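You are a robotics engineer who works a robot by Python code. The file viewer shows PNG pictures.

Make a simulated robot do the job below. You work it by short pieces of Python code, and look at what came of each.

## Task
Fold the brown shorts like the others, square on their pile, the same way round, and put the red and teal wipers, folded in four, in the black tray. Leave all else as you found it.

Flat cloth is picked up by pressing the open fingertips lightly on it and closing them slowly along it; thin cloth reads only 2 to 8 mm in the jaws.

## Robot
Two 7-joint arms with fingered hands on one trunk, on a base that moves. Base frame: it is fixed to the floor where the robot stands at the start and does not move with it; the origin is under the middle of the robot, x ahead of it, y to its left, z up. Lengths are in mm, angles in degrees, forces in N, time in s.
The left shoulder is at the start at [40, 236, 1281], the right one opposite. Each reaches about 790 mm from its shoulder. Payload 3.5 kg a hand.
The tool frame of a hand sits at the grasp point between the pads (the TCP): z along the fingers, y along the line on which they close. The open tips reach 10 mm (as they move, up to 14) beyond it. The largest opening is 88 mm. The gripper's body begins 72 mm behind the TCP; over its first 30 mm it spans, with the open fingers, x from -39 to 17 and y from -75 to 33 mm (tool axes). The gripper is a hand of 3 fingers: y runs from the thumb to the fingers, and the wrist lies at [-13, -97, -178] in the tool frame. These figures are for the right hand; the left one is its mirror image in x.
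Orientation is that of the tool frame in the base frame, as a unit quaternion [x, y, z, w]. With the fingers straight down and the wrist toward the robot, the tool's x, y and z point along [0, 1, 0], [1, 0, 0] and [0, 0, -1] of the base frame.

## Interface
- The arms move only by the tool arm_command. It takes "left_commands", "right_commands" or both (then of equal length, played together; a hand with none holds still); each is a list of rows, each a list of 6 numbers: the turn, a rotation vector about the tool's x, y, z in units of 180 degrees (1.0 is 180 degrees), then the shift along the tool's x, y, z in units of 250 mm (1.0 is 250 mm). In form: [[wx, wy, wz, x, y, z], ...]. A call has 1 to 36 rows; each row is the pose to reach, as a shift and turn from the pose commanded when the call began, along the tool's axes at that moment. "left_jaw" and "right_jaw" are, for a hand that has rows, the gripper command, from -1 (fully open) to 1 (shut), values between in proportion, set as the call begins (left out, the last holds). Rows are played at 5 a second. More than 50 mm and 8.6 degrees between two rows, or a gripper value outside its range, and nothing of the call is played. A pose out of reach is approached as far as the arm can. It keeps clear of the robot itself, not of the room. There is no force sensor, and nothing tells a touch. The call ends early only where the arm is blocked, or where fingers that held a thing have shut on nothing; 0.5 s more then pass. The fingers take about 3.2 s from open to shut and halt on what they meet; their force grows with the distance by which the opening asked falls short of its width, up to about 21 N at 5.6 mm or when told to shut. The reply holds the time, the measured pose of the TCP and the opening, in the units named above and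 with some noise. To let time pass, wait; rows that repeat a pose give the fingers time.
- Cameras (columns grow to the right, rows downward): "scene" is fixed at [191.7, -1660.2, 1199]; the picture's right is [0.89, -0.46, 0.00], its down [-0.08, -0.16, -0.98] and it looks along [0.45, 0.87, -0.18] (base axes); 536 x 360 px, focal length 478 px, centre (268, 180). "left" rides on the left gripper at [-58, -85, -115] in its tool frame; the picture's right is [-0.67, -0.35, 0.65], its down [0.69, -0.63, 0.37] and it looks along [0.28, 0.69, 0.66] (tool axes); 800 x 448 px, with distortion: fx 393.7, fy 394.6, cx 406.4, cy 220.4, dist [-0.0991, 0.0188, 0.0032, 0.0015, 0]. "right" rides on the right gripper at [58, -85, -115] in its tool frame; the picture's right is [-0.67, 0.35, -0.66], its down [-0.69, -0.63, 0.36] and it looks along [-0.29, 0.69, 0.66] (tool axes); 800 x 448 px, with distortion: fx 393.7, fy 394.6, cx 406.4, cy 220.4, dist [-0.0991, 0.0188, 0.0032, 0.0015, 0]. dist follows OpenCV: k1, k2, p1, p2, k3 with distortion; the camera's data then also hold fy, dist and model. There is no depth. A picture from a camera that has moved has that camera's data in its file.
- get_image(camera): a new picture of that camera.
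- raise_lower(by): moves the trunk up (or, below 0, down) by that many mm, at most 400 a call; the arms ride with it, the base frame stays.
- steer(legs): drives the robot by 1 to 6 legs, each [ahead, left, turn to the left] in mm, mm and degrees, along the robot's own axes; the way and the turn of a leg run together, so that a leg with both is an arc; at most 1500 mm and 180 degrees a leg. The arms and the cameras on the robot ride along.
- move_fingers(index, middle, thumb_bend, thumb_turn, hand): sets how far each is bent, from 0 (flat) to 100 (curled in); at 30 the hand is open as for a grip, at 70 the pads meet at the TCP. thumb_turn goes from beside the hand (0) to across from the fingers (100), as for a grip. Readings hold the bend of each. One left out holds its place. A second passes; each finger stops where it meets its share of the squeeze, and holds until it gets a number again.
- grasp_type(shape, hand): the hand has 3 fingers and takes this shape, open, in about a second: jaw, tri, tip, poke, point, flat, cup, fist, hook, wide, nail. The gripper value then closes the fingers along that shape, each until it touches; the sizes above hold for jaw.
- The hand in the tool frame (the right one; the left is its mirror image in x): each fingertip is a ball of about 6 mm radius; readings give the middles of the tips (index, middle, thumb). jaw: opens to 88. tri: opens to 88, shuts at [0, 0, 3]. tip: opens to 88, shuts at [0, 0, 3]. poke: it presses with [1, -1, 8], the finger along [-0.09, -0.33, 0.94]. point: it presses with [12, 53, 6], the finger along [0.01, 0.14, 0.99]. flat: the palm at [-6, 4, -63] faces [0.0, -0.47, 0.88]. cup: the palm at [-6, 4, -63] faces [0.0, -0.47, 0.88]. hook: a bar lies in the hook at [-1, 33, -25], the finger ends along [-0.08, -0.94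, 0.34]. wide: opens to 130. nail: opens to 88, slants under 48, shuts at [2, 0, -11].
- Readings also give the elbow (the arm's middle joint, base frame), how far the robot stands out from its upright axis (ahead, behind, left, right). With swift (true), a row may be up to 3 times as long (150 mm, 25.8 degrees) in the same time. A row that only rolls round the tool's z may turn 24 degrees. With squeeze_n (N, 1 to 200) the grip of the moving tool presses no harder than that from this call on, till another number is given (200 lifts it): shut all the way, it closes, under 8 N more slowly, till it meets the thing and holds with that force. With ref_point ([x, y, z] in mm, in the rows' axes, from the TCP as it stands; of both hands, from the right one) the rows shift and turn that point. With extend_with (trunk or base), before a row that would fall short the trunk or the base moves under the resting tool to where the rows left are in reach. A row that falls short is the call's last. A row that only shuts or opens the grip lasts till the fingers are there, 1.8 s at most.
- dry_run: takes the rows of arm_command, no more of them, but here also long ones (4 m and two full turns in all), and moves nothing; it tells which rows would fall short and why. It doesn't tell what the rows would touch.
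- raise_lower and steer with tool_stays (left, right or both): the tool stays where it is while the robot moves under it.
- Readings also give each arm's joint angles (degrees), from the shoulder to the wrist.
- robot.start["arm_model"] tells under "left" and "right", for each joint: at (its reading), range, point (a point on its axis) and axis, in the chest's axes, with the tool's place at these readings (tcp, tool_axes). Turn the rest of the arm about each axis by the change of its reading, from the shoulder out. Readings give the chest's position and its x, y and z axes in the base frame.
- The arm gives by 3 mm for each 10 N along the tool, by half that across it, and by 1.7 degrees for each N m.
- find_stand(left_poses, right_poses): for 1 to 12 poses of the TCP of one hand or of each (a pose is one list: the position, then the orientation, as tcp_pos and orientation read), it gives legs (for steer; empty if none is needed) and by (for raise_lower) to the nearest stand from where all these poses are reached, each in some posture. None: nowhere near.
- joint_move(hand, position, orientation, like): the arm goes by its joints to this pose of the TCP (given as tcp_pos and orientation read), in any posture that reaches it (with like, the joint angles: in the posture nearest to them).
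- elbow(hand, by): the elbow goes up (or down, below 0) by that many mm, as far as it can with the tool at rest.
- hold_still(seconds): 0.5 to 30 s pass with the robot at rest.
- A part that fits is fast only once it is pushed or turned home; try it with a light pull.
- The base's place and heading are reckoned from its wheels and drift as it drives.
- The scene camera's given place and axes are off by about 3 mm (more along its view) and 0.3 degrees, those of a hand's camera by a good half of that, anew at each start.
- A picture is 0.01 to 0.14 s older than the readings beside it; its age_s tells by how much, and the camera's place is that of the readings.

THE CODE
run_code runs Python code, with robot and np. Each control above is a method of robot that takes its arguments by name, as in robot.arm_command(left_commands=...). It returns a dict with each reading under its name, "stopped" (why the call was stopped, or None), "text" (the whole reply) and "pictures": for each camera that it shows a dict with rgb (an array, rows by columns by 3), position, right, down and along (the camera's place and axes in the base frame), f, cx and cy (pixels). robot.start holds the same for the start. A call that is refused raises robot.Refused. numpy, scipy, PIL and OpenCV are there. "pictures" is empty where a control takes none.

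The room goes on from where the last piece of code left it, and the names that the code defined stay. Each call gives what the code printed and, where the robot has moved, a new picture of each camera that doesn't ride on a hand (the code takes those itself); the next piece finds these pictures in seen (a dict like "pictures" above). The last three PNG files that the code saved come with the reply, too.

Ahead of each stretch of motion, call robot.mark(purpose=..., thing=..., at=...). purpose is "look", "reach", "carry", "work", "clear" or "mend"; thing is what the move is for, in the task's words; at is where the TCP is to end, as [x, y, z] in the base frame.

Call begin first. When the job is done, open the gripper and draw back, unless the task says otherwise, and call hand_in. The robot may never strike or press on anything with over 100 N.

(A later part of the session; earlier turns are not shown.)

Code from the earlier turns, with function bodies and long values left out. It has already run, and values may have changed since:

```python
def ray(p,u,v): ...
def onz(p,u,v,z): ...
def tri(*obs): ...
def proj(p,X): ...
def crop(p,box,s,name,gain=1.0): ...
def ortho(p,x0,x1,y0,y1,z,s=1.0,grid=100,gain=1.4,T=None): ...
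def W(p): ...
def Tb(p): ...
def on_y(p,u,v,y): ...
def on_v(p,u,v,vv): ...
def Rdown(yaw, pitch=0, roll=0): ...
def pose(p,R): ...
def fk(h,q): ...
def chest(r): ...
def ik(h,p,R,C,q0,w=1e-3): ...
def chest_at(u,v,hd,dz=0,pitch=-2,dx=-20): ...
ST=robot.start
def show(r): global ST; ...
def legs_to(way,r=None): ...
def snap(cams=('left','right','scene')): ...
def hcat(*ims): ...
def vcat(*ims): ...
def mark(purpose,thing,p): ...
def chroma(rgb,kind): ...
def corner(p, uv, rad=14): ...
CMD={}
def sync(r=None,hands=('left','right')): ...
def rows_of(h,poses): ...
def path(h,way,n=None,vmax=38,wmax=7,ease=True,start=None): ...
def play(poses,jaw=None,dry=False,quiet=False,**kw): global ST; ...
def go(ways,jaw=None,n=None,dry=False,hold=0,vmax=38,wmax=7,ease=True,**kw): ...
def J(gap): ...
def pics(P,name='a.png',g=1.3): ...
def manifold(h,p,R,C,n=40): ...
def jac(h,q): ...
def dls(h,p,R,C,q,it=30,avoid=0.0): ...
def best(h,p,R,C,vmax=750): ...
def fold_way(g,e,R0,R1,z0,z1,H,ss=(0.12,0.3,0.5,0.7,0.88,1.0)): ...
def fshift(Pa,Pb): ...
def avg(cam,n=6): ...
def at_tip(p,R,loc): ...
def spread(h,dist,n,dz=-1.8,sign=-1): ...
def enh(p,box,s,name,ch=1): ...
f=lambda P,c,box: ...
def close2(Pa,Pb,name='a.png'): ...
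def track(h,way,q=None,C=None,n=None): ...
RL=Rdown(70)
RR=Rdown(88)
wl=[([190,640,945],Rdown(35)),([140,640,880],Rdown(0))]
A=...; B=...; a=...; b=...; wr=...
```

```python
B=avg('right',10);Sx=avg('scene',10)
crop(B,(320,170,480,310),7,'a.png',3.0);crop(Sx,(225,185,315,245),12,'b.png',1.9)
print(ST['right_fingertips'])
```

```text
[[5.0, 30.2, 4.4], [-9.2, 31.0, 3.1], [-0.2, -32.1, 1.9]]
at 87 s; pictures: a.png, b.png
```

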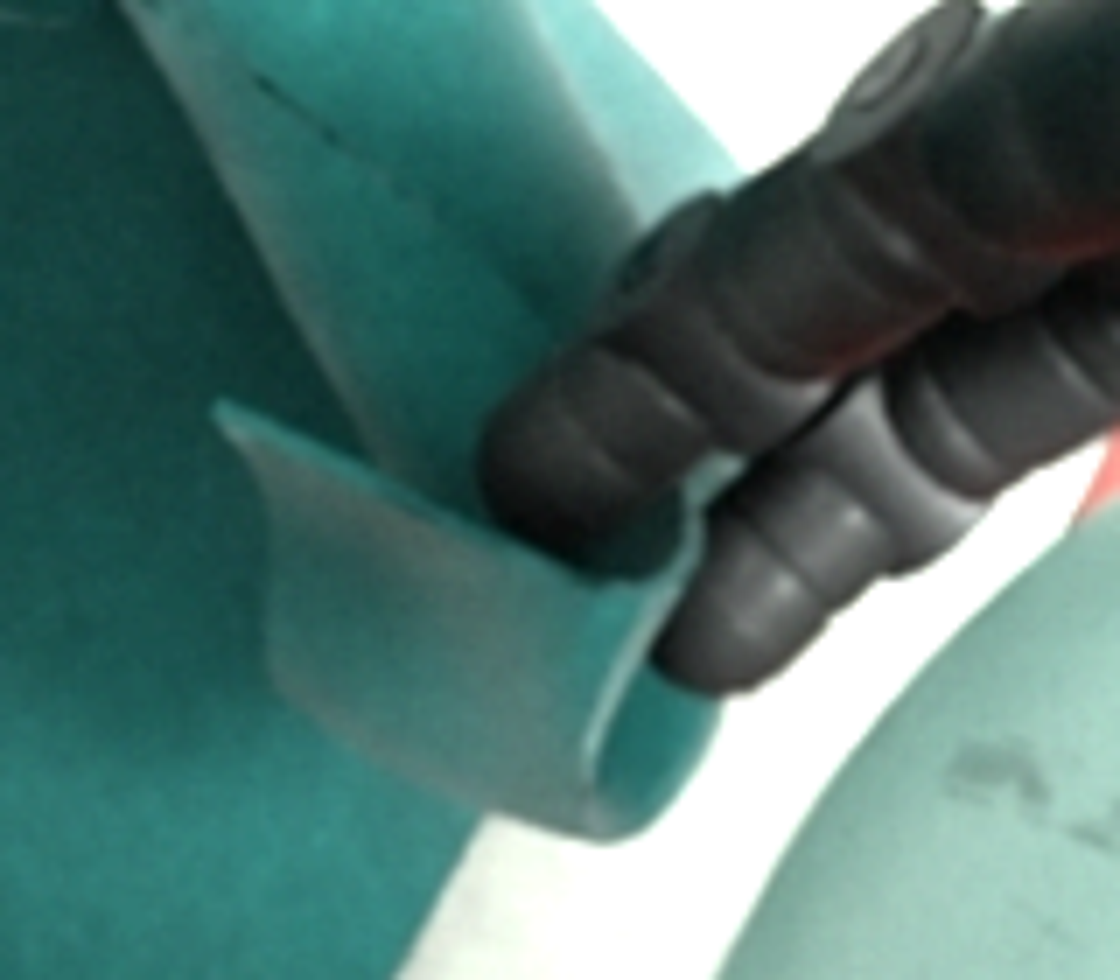

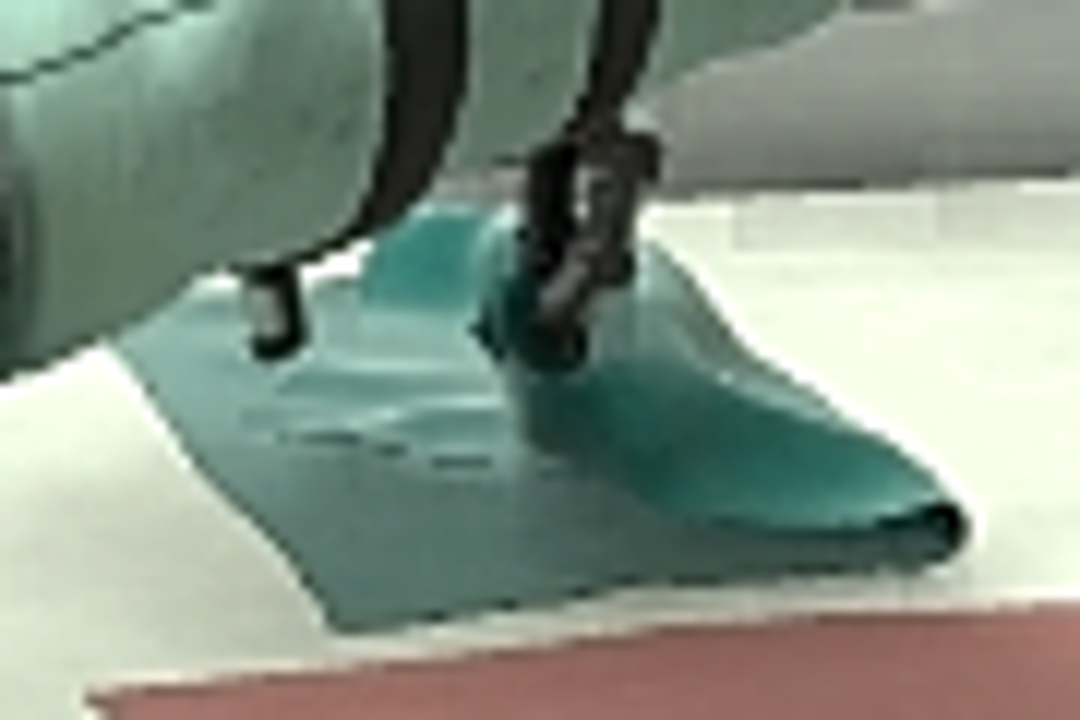

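```python
mark('mend','teal wiper',[235,392,890])
r=go({'right':[([235,392,890],Rdown(10))]},quiet=True)
r=robot.move_fingers(hand='right',index=25,middle=58);show(r);print(r['right_fingertips'])
B=avg('right',3);Sx=avg('scene',4)
crop(B,(200,100,560,400),3,'a.png',2.4);crop(Sx,(225,185,315,245),10,'b.png',1.9)
```

```text
stopped None t 89.7
left T [139.8 640.1 879.6] gap 50.0 elbow [-241.   675.5 1120. ] q [ 33.2 117.9 -18.  113.7 114.9 -46.2  28.2] bend [47.0, 47.0, 48.0, 100.0]
right T [235.3 391.8 889.9] gap 71.0 elbow [ 161.3   75.5 1035.9] q [ 115.6   17.2  -67.9   80.4   95.6 -117.5  126. ] bend [26.0, 57.0, 45.0, 99.0]
base [-292.   144.4] 12.35 chest [-219.6  162.5  999.8] pitch 19.931716412124775 [-93.0, 362.0]
[[4.6, 54.3, 0.9], [-9.5, 20.7, 2.9], [-0.2, -32.1, 1.9]]
at 90 s; pictures: scene, a.png, b.png
```

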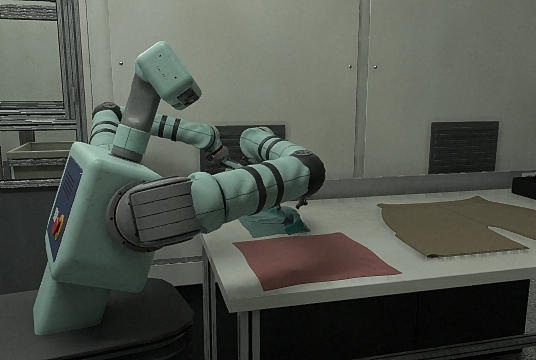

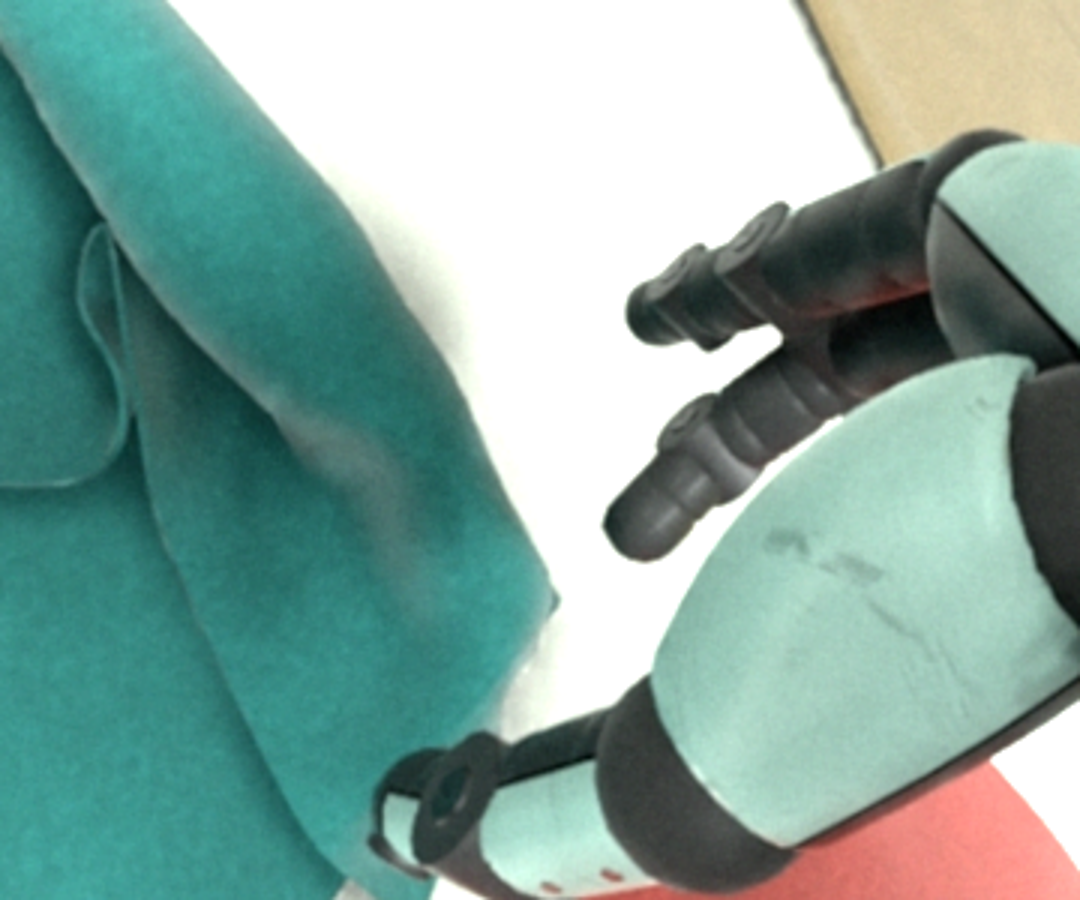

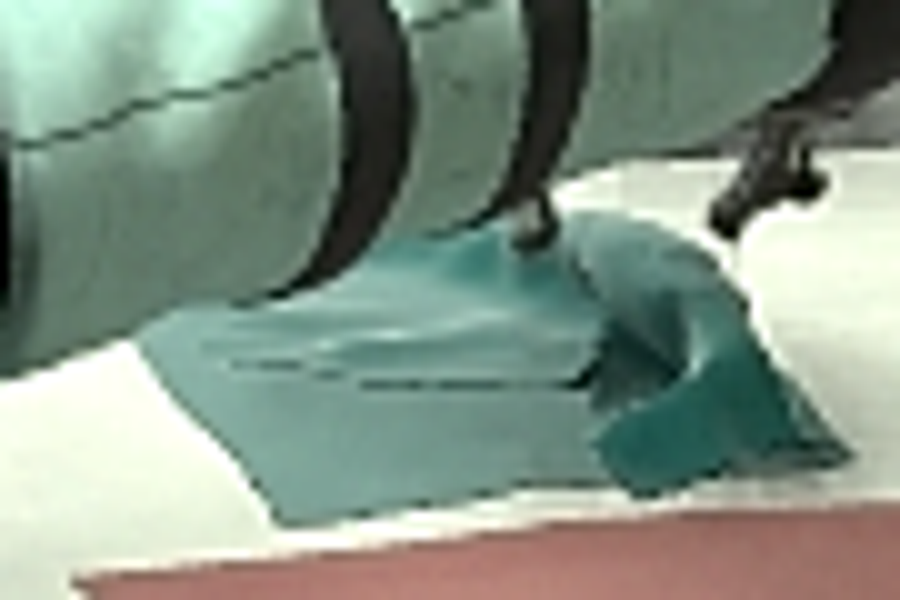

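```python
RL=Rdown(0);RR=Rdown(10)
gL=np.array([156,629.]);gR=np.array([157,379.])
mark('mend','teal wiper',[*gR,830])
ways={'left':[([*gL,856],RL),([*gL,829.4],RL)],'right':[([165,381,872],RR),([*gR,852],RR),([*gR,829.2],RR)]}
if go(ways,dry=True):
    r=go(ways,vmax=20,jaw={'left':J(46),'right':J(46)},squeeze_n=11)
    Pa=snap(('left','right'))
    pics(Pa,'b.png',1.6)
```

```text
['every row is in reach']
stopped None t 91.9
left T [155.5 628.8 830.8] gap 45.6 elbow [-224.6  702.8 1033. ] q [ 31.8 100.3 -12.2 114.2  98.8 -58.6  40. ] bend [49.0, 49.0, 50.0, 100.0]
right T [157.  378.9 830.4] gap 46.2 elbow [ 161.6   78.6 1021. ] q [ 114.2   16.2  -75.7   96.3   98.4 -121.2  146.3] bend [49.0, 49.0, 50.0, 100.0]
base [-292.   144.4] 12.35 chest [-219.3  162.3  998.2] pitch 20.041458292535143 [-93.0, 362.0]
left err [-0.5 -0.2  1.4] tips [[-5.0, 28.4, 3.2], [8.8, 28.9, 3.3], [0.3, -30.0, 2.0]]
right err [-0.  -0.1  1.2] tips [[4.3, 29.0, 3.6], [-9.2, 28.4, 3.2], [-0.3, -29.5, 2.3]]
at 92 s; pictures: scene, b.png
```

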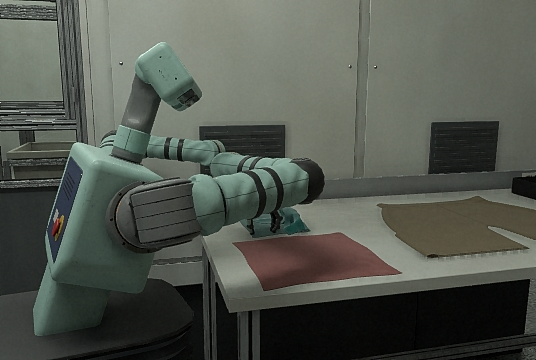

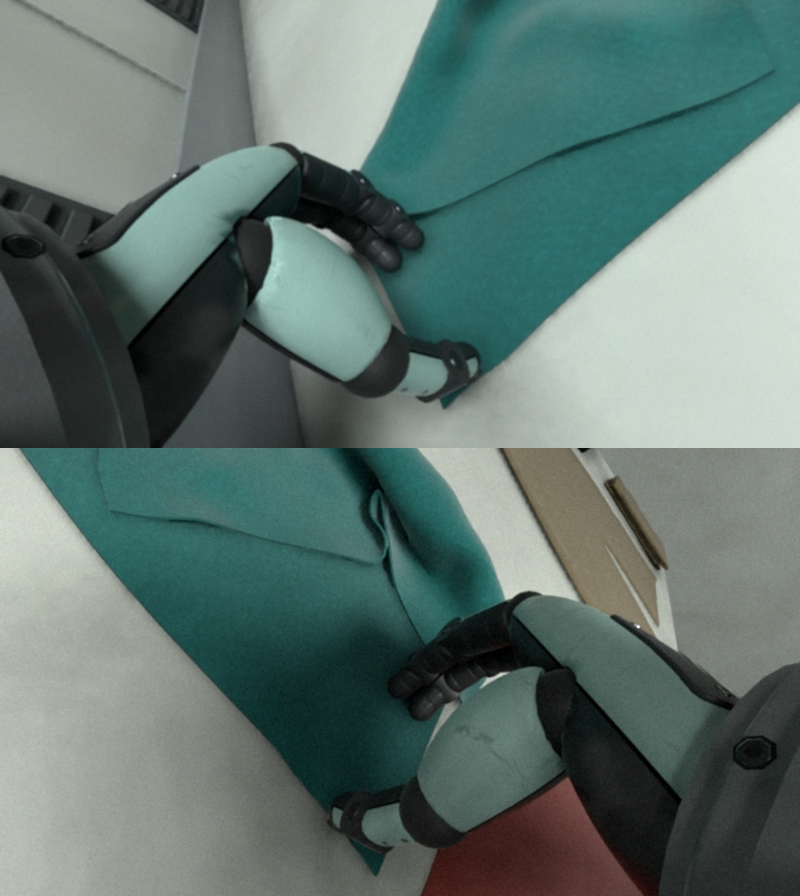

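```python
r=play({h:[CMD[h]]*5 for h in('left','right')},jaw={'left':1,'right':1},squeeze_n=11)
Pb=snap(('left','right'));close2(Pa,Pb)
```

```text
stopped None t 95.4
left T [155.4 628.8 831.9] gap 0.0 elbow [-223.7  703.  1033. ] q [ 32.1 100.2 -12.3 114.1  99.1 -59.   39.9] bend [71.0, 71.0, 70.0, 100.0]
right T [157.  379.1 831.5] gap 0.0 elbow [ 161.6   78.6 1021. ] q [ 114.3   16.2  -75.6   96.1   98.5 -121.3  146.2] bend [72.0, 70.0, 70.0, 100.0]
base [-292.   144.4] 12.35 chest [-219.8  162.   998.1] pitch 20.0231626658368 [-93.0, 362.0]
left err [-0.6 -0.2  2.5] tips [[-8.6, -0.9, 2.8], [9.7, 3.2, 4.0], [0.4, -9.7, 4.1]]
right err [0.  0.1 2.3] tips [[3.5, -3.4, 1.6], [-9.6, 4.4, 4.5], [-1.2, -9.0, 3.2]]
at 95 s; pictures: scene, a.png
```

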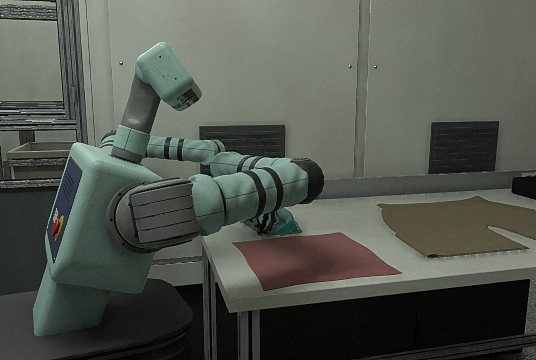

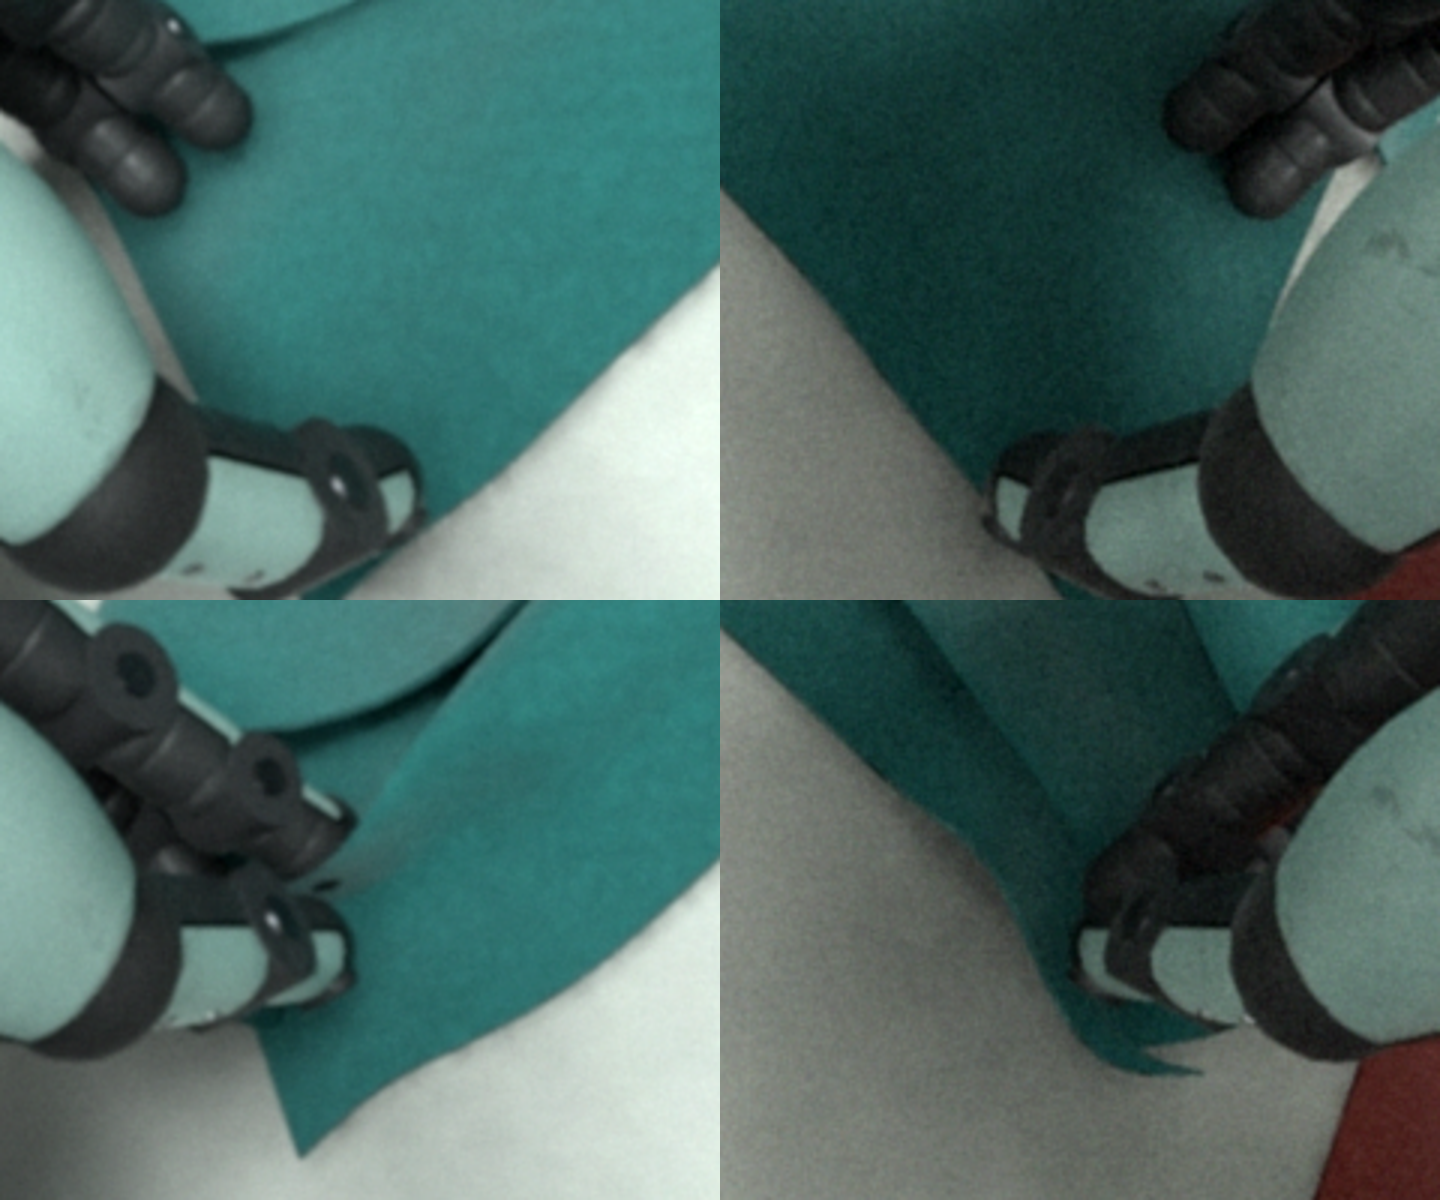

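```python
mark('work','teal wiper',[262,390,838])
r=go({'left':[([165,631,880],Rdown(0,3))],'right':[([166,383,880],Rdown(10,3))]},vmax=20)
P=snap();pics(P,g=1.6)
up={'left':[([200,640,990],Rdown(0,12)),([215,645,1095],Rdown(0,20))],'right':[([200,392,990],Rdown(10,12)),([215,397,1095],Rdown(12,20))]}
dn={'left':[([250,645,1040],Rdown(0,15)),([335,645,945],Rdown(0,8)),([300,645,880],Rdown(0,3)),([262,645,838],Rdown(0,0))],'right':[([250,397,1040],Rdown(12,15)),([335,397,945],Rdown(12,8)),([300,397,880],Rdown(10,3)),([262,397,838],Rdown(10,0))]}
go({h:up[h]+dn[h] for h in up},dry=True)
track('left',up['left']+dn['left'],n=10);track('right',up['right']+dn['right'],n=10)
```

```text
stopped None t 96.9
left T [165.1 631.4 880.5] gap 0.0 elbow [-225.9  699.4 1054. ] q [ 34.8 102.9  -9.7 112.3 104.7 -60.3  38.3] bend [71.0, 71.0, 70.0, 100.0]
right T [165.9 382.8 880.4] gap 0.0 elbow [ 157.5   78.7 1051. ] q [ 118.4   17.3  -72.7   94.9  102.2 -124.3  145.1] bend [72.0, 70.0, 70.0, 100.0]
base [-292.   144.4] 12.35 chest [-220.2  162.5 1001.4] pitch 19.797690829355705 [-93.0, 362.0]
left err [0.1 0.4 0.5] tips [[-9.4, -1.1, 2.7], [9.7, 3.2, 4.0], [0.4, -9.7, 4.1]]
right err [-0.1 -0.2  0.4] tips [[2.9, -2.0, 1.9], [-9.6, 4.4, 4.5], [-1.8, -7.1, 2.4]]
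['every row is in reach']
   left [177.5 634.1 911.8] 0.0 [ 41.3 100.3 -10.2 110.2 105.7 -65.1  39.2] [-215.2  706.  1043.5]
   left [191.8 637.8 956. ] 0.1 [ 49.3  98.3 -10.6 106.8 108.  -70.3  39.1] [-203.9  706.3 1040.9]
   left [ 203.5  641.1 1015.3] 0.3 [ 60.4  95.9 -11.8 102.2 110.6 -77.3  39.5] [-187.1  705.1 1042.4]
   left [ 211.3  644.1 1089. ] 0.0 [ 75.8  92.  -14.5  95.4 112.7 -87.   40.6] [-159.7  700.3 1050.1]
   left [ 240.9  645.1 1054.1] 0.0 [ 76.9  86.1 -18.3  92.5 107.9 -87.1  39.6] [-132.9  697.  1032.3]
   left [294.1 645.  999.2] 0.2 [ 80.3  75.4 -24.3  83.4 100.5 -87.2  36.2] [ -83.6  680.9 1005.8]
   left [334.4 645.  951. ] 0.1 [ 82.6  66.9 -28.   73.   95.2 -85.8  31.2] [-46.2 660.  987.7]
   left [314.7 645.  900.5] 0.0 [ 75.6  68.7 -28.3  78.2  95.2 -83.9  32.6] [-64.8 669.8 969. ]
   left [286.1 645.  862.3] 0.0 [ 68.2  72.  -27.7  84.8  95.5 -81.7  34.5] [-91.4 681.7 957.9]
   left [262. 645. 838.] 0.0 [ 62.5  74.9 -27.   89.8  95.6 -79.5  35.7] [-113.5  690.   953.9]
   right [178.1 386.1 911.8] 0.0 [ 120.9   18.3  -71.4   93.3  102.4 -125.3  143.3] [ 157.7   81.2 1066.3]
   right [192.1 389.8 956.2] 0.0 [ 124.8   19.1  -69.3   90.4  103.  -126.7  140.3] [ 152.2   81.3 1088.8]
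   right [ 203.5  393.2 1015.6] 0.1 [ 129.7   19.8  -66.4   86.2  103.4 -128.4  135.8] [ 142.5   81.9 1116.3]
   right [ 211.3  396.1 1089.1] 0.2 [ 135.2   19.9  -62.2   79.8  102.1 -129.5  128.3] [ 127.6   84.4 1145.6]
   right [ 241.   397.1 1053.9] 0.0 [ 129.3   19.5  -61.6   78.1   95.8 -124.8  122.7] [ 142.3   82.3 1116.2]
   right [294.2 397.  999.1] 0.2 [ 121.3   18.2  -60.6   71.    85.9 -115.2  111. ] [ 156.2   81.3 1073.4]
   right [334.4 397.  950.9] 0.1 [ 116.7   16.   -60.8   62.    79.7 -105.4  100.8] [ 158.7   86.2 1045.4]
   right [314.7 397.  900.5] 0.0 [ 112.4   15.1  -62.8   65.7   80.7 -107.3  106.7] [ 161.5   84.9 1020.4]
   right [286.1 397.  862.3] 0.0 [ 109.1   14.5  -64.6   70.8   82.2 -110.   113.5] [ 162.6   82.8 1000.7]
   right [262. 397. 838.] 0.0 [ 106.9   14.1  -66.2   74.8   83.4 -111.9  118.4] [162.4  81.8 988. ]
at 97 s; pictures: scene, a.png
```

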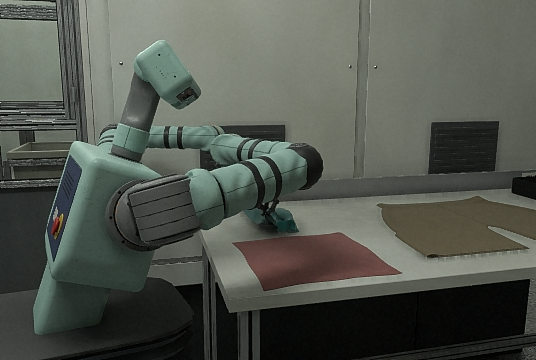

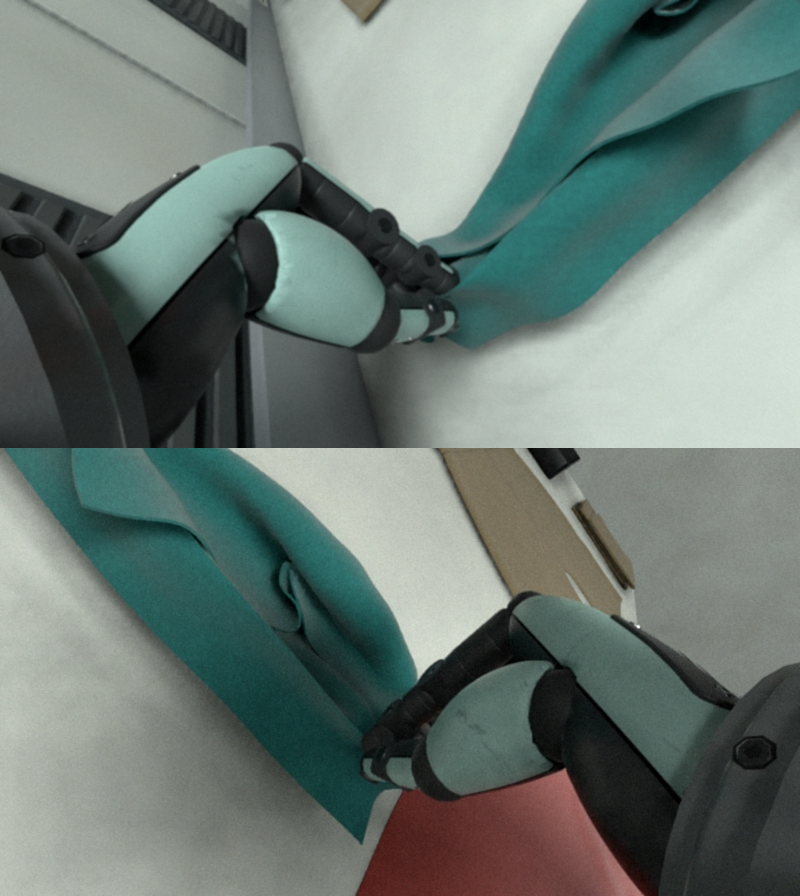

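```python
r=go(up,vmax=28)
P19=snap();pics(P19,g=1.6);crop(P19['scene'],(190,90,410,270),5,'b.png',1.4)
```

```text
stopped None t 100.5
left T [ 215.   645.5 1095.5] gap 0.0 elbow [-163.4  695.1 1055. ] q [ 76.1  92.4 -14.5  94.8 112.2 -85.4  39.3] bend [71.0, 71.0, 70.0, 100.0]
right T [ 215.   396.7 1095.2] gap 0.0 elbow [ 124.2   81.4 1145. ] q [ 135.    19.3  -60.9   79.1   99.9 -129.7  126.9] bend [72.0, 70.0, 70.0, 100.0]
base [-292.   144.4] 12.35 chest [-220.3  162.5 1001.7] pitch 19.767246232262742 [-93.0, 362.0]
left err [0.  0.5 0.5] tips [[-9.2, -2.4, 1.8], [10.0, 1.3, 3.1], [1.8, -6.8, 2.7]]
right err [ 0.  -0.3  0.2] tips [[3.2, -2.2, 2.2], [-9.6, 4.4, 4.5], [-1.8, -7.1, 2.4]]
at 101 s; pictures: scene, a.png, b.png
```

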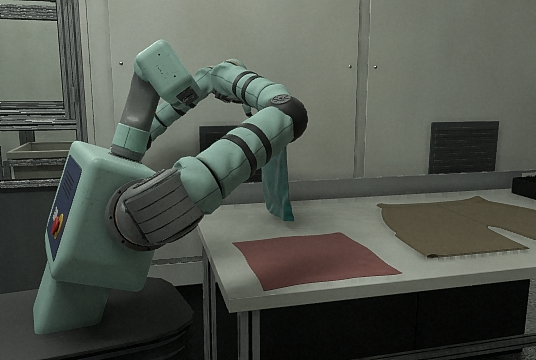

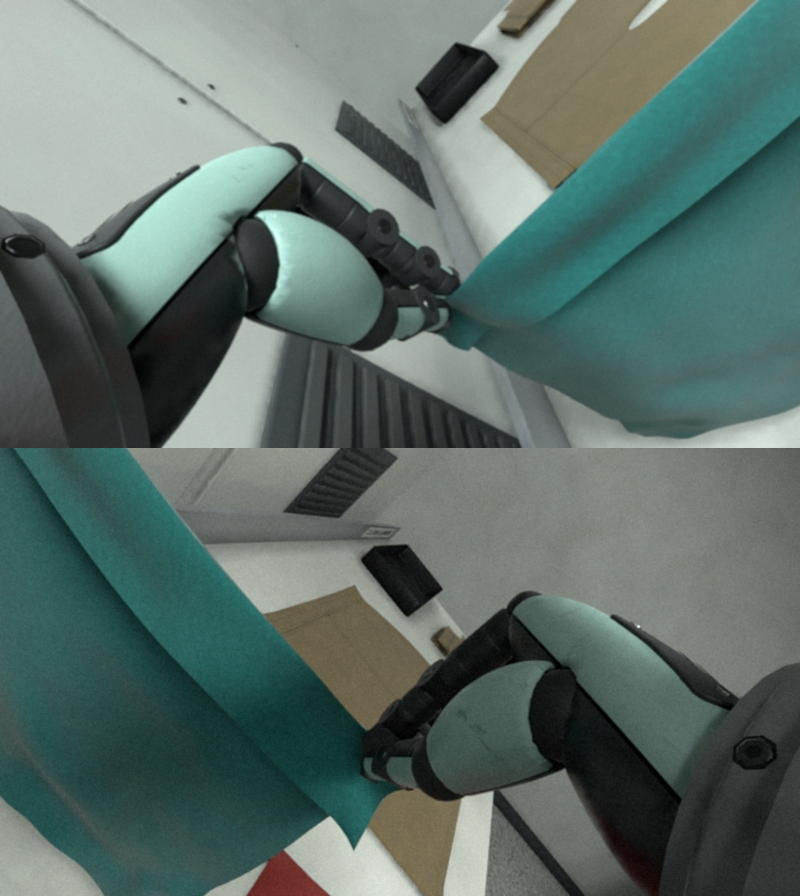

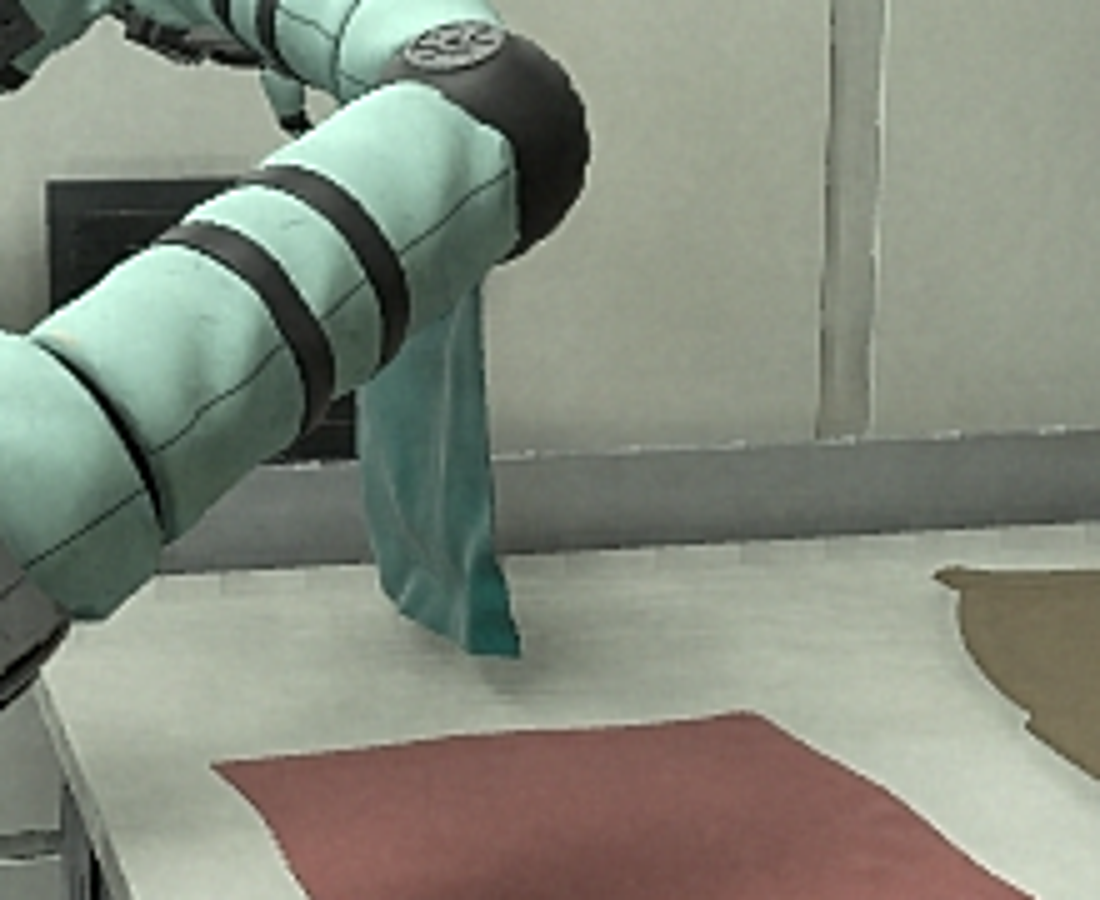

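```python
Sx=P19['scene']
for uv in [(520,655),(470,653),(400,615),(380,585)]:
    print([on_v(Sx,190+uv[0]/5-.5,90+uv[1]/5-.5,vv) for vv in (400,440,620,660)])
print([Tb(onz(P19['left'],625,432,z)) for z in (830,850,870)])
dn={'left':[([255,645,1066],Rdown(0,20)),([305,645,1040],Rdown(0,20)),([355,645,1000],Rdown(0,20)),([395,645,950],Rdown(0,20))],
    'right':[([255,395,1066],Rdown(12,20)),([305,395,1040],Rdown(12,20)),([355,395,1000],Rdown(12,20)),([395,395,950],Rdown(12,20))]}
go({h:dn[h]+[([322,dn[h][0][0][1],836],Rdown(0 if h=='left' else 10))] for h in dn},dry=True)
```

```text
[array([250.2, 400. , 850.9]), array([262.9, 440. , 839.6]), array([320. , 620. , 788.3]), array([332.7, 660. , 777. ])]
[array([221.3, 400. , 854. ]), array([233.1, 440. , 842.8]), array([286., 620., 792.]), array([297.7, 660. , 780.7])]
[array([181.5, 400. , 878.1]), array([192. , 440. , 867.6]), array([239. , 620. , 820.3]), array([249.5, 660. , 809.8])]
[array([170.3, 400. , 895.5]), array([180.4, 440. , 885.6]), array([225.8, 620. , 840.9]), array([235.9, 660. , 831. ])]
[array([267.1, 674.3, 830. ]), array([257.2, 669.3, 850. ]), array([247.3, 664.2, 870. ])]
['every row is in reach']
at 102 s; pictures: scene
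```

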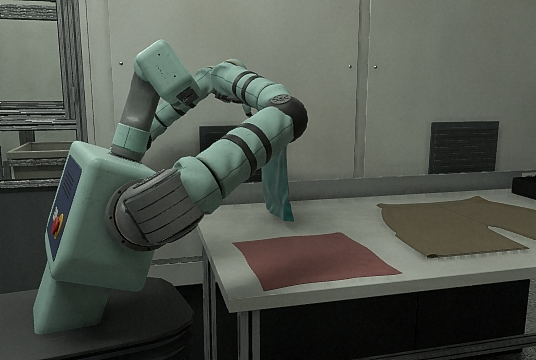

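```python
pth=[(245,1069),(300,1048),(352,1008),(396,945)]
dn={'left':[([u,646,z],Rdown(0,20)) for u,z in pth],'right':[([u,396,z],Rdown(12,20)) for u,z in pth]}
mark('work','teal wiper',[322,396,836])
r=go(dn,vmax=20)
A=avg('left',3);B=avg('right',3);P20={'left':A,'right':B,'scene':avg('scene',3)};pics(P20,g=1.6);crop(P20['scene'],(190,120,410,300),5,'c.png',1.4)
a=ortho(A,150,550,300,730,823,2,grid=50,T=W,gain=2.0);b=ortho(B,150,550,300,730,823,2,grid=50,T=W,gain=2.0)
hcat(a,b).save('b.png')
```

```text
stopped None t 106.1
left T [396.4 646.4 944.9] gap 0.0 elbow [-25.2 637.1 973. ] q [ 82.5  60.1 -26.2  65.   83.9 -68.2  20.4] bend [71.0, 71.0, 70.0, 100.0]
right T [397.1 396.9 945.2] gap 0.0 elbow [ 158.3   79.9 1037. ] q [115.3  16.1 -65.4  56.9  63.1 -89.7  94.9] bend [72.0, 70.0, 70.0, 100.0]
base [-292.   144.4] 12.35 chest [-219.   162.5 1001.7] pitch 19.840323053045864 [-93.0, 362.0]
left err [ 0.4  0.4 -0.1] tips [[-9.2, -2.4, 1.8], [10.0, 1.3, 3.1], [1.8, -6.8, 2.7]]
right err [1.1 0.9 0.2] tips [[3.2, -2.2, 2.2], [-9.6, 4.4, 4.5], [-1.8, -7.1, 2.4]]
at 106 s; pictures: scene, a.png, c.png, b.png
```

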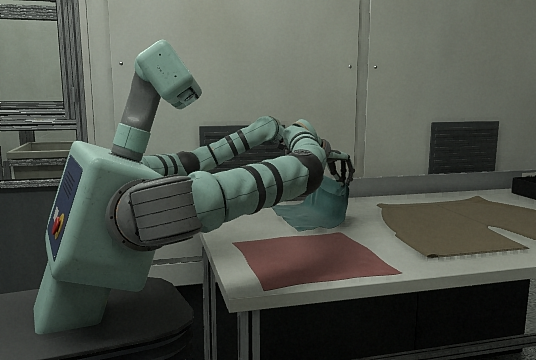

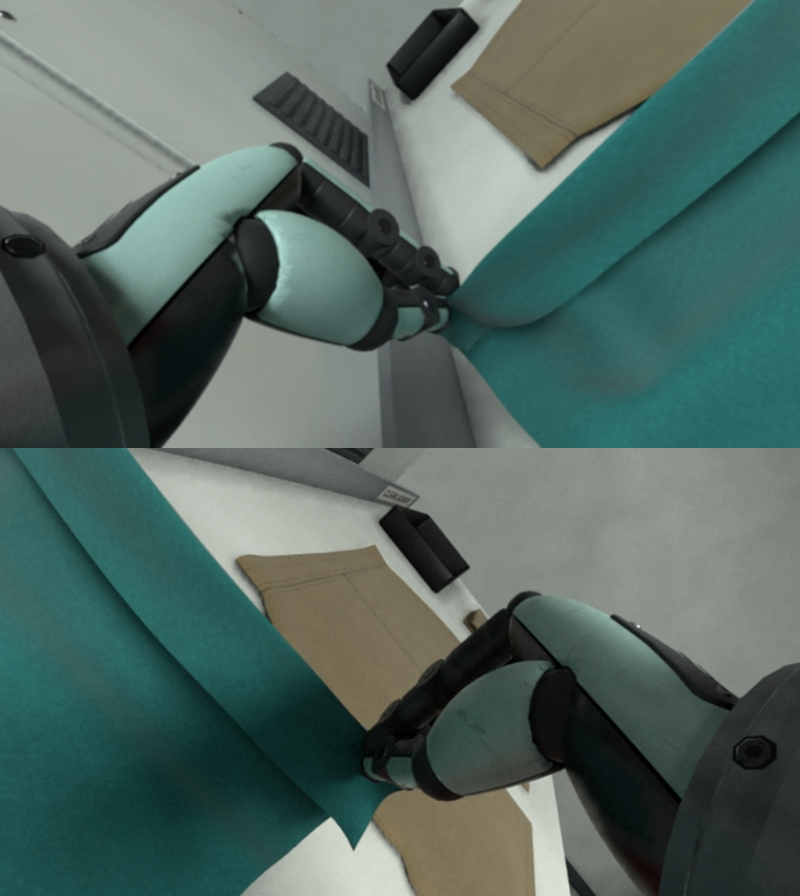

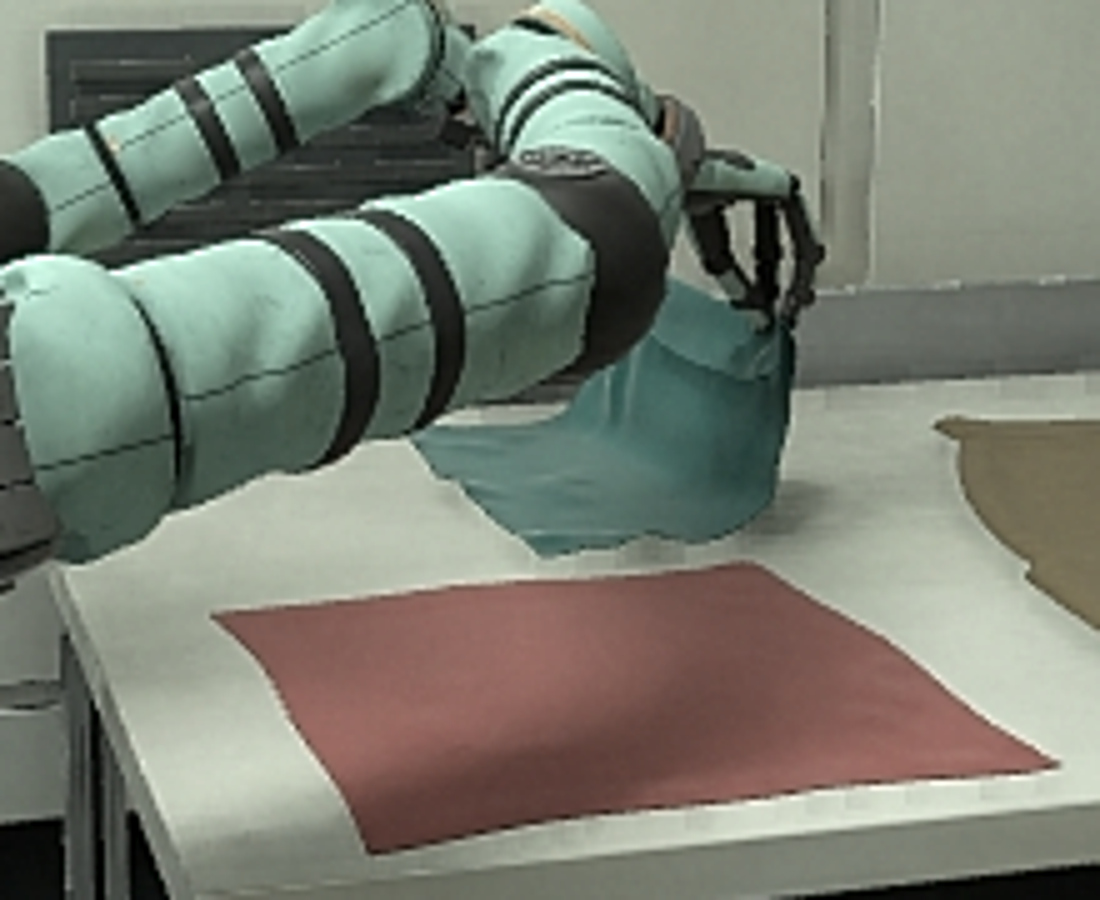

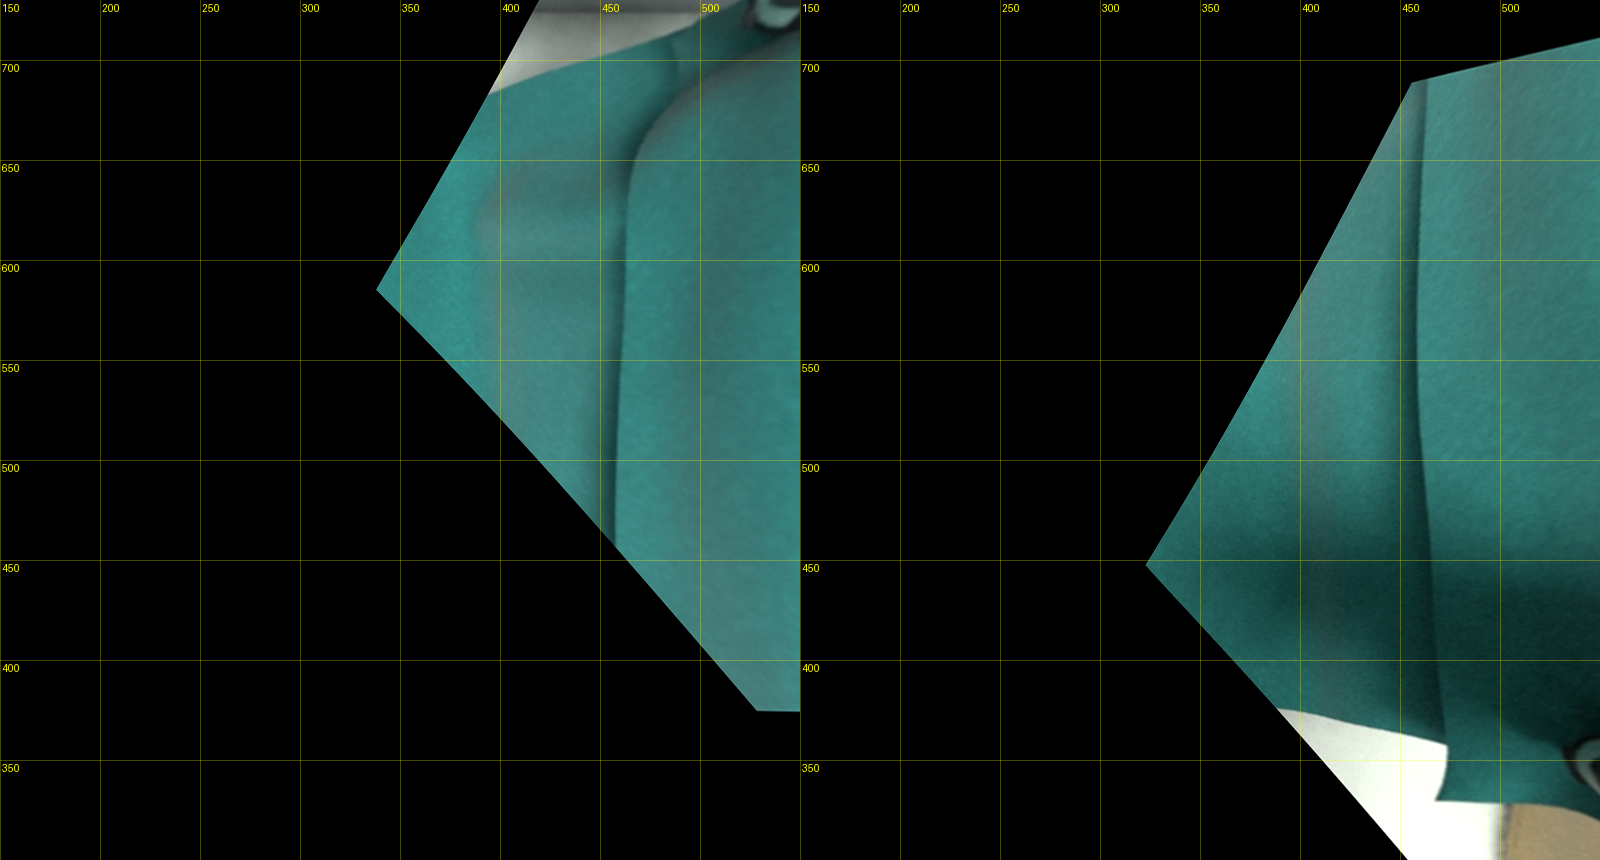

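```python
Sx=P20['scene']
for uv in [(542,558),(410,437),(465,488)]: print(Tb(onz(Sx,190+uv[0]/5-.5,120+uv[1]/5-.5,823.5)))
ways={'left':[([368,646,915],Rdown(0,10)),([322,646,872],Rdown(0,-4))],'right':[([368,396,915],Rdown(11,10)),([322,396,872],Rdown(9,-4))]}
if go(ways,dry=True):
    r=go(ways,vmax=20)
    A=avg('left',3);B=avg('right',3);P21={'left':A,'right':B,'scene':avg('scene',3)};pics(P21,g=1.6);crop(P21['scene'],(250,170,370,260),9,'c.png',1.5)
    a=ortho(A,150,550,300,730,823,2,grid=50,T=W,gain=2.0);b=ortho(B,150,550,300,730,823,2,grid=50,T=W,gain=2.0)
    hcat(a,b).save('b.png')
```

```text
[259.1 387.4 823.5]
[261.5 679.6 823.5]
[260.  542.7 823.5]
['every row is in reach']
stopped None t 108.3
left T [322.2 646.2 871.7] gap 0.0 elbow [-39.1 648.4 971. ] q [ 80.8  63.9 -32.3  68.4  98.3 -92.   31.6] bend [71.0, 71.0, 70.0, 100.0]
right T [322.1 396.7 871.5] gap 0.0 elbow [ 151.4   96.8 1015. ] q [ 112.5   11.5  -62.    54.8   85.7 -105.5  101.1] bend [72.0, 70.0, 70.0, 100.0]
base [-292.   144.4] 12.35 chest [-218.5  162.6 1000. ] pitch 19.974384728324207 [-93.0, 362.0]
left err [ 0.2  0.2 -0.3] tips [[-9.2, -2.4, 1.8], [10.0, 1.3, 3.1], [1.8, -6.8, 2.7]]
right err [ 0.1  0.7 -0.5] tips [[3.2, -2.2, 2.2], [-9.6, 4.4, 4.5], [-1.8, -7.1, 2.4]]
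at 109 s; pictures: scene, a.png, c.png, b.png
```

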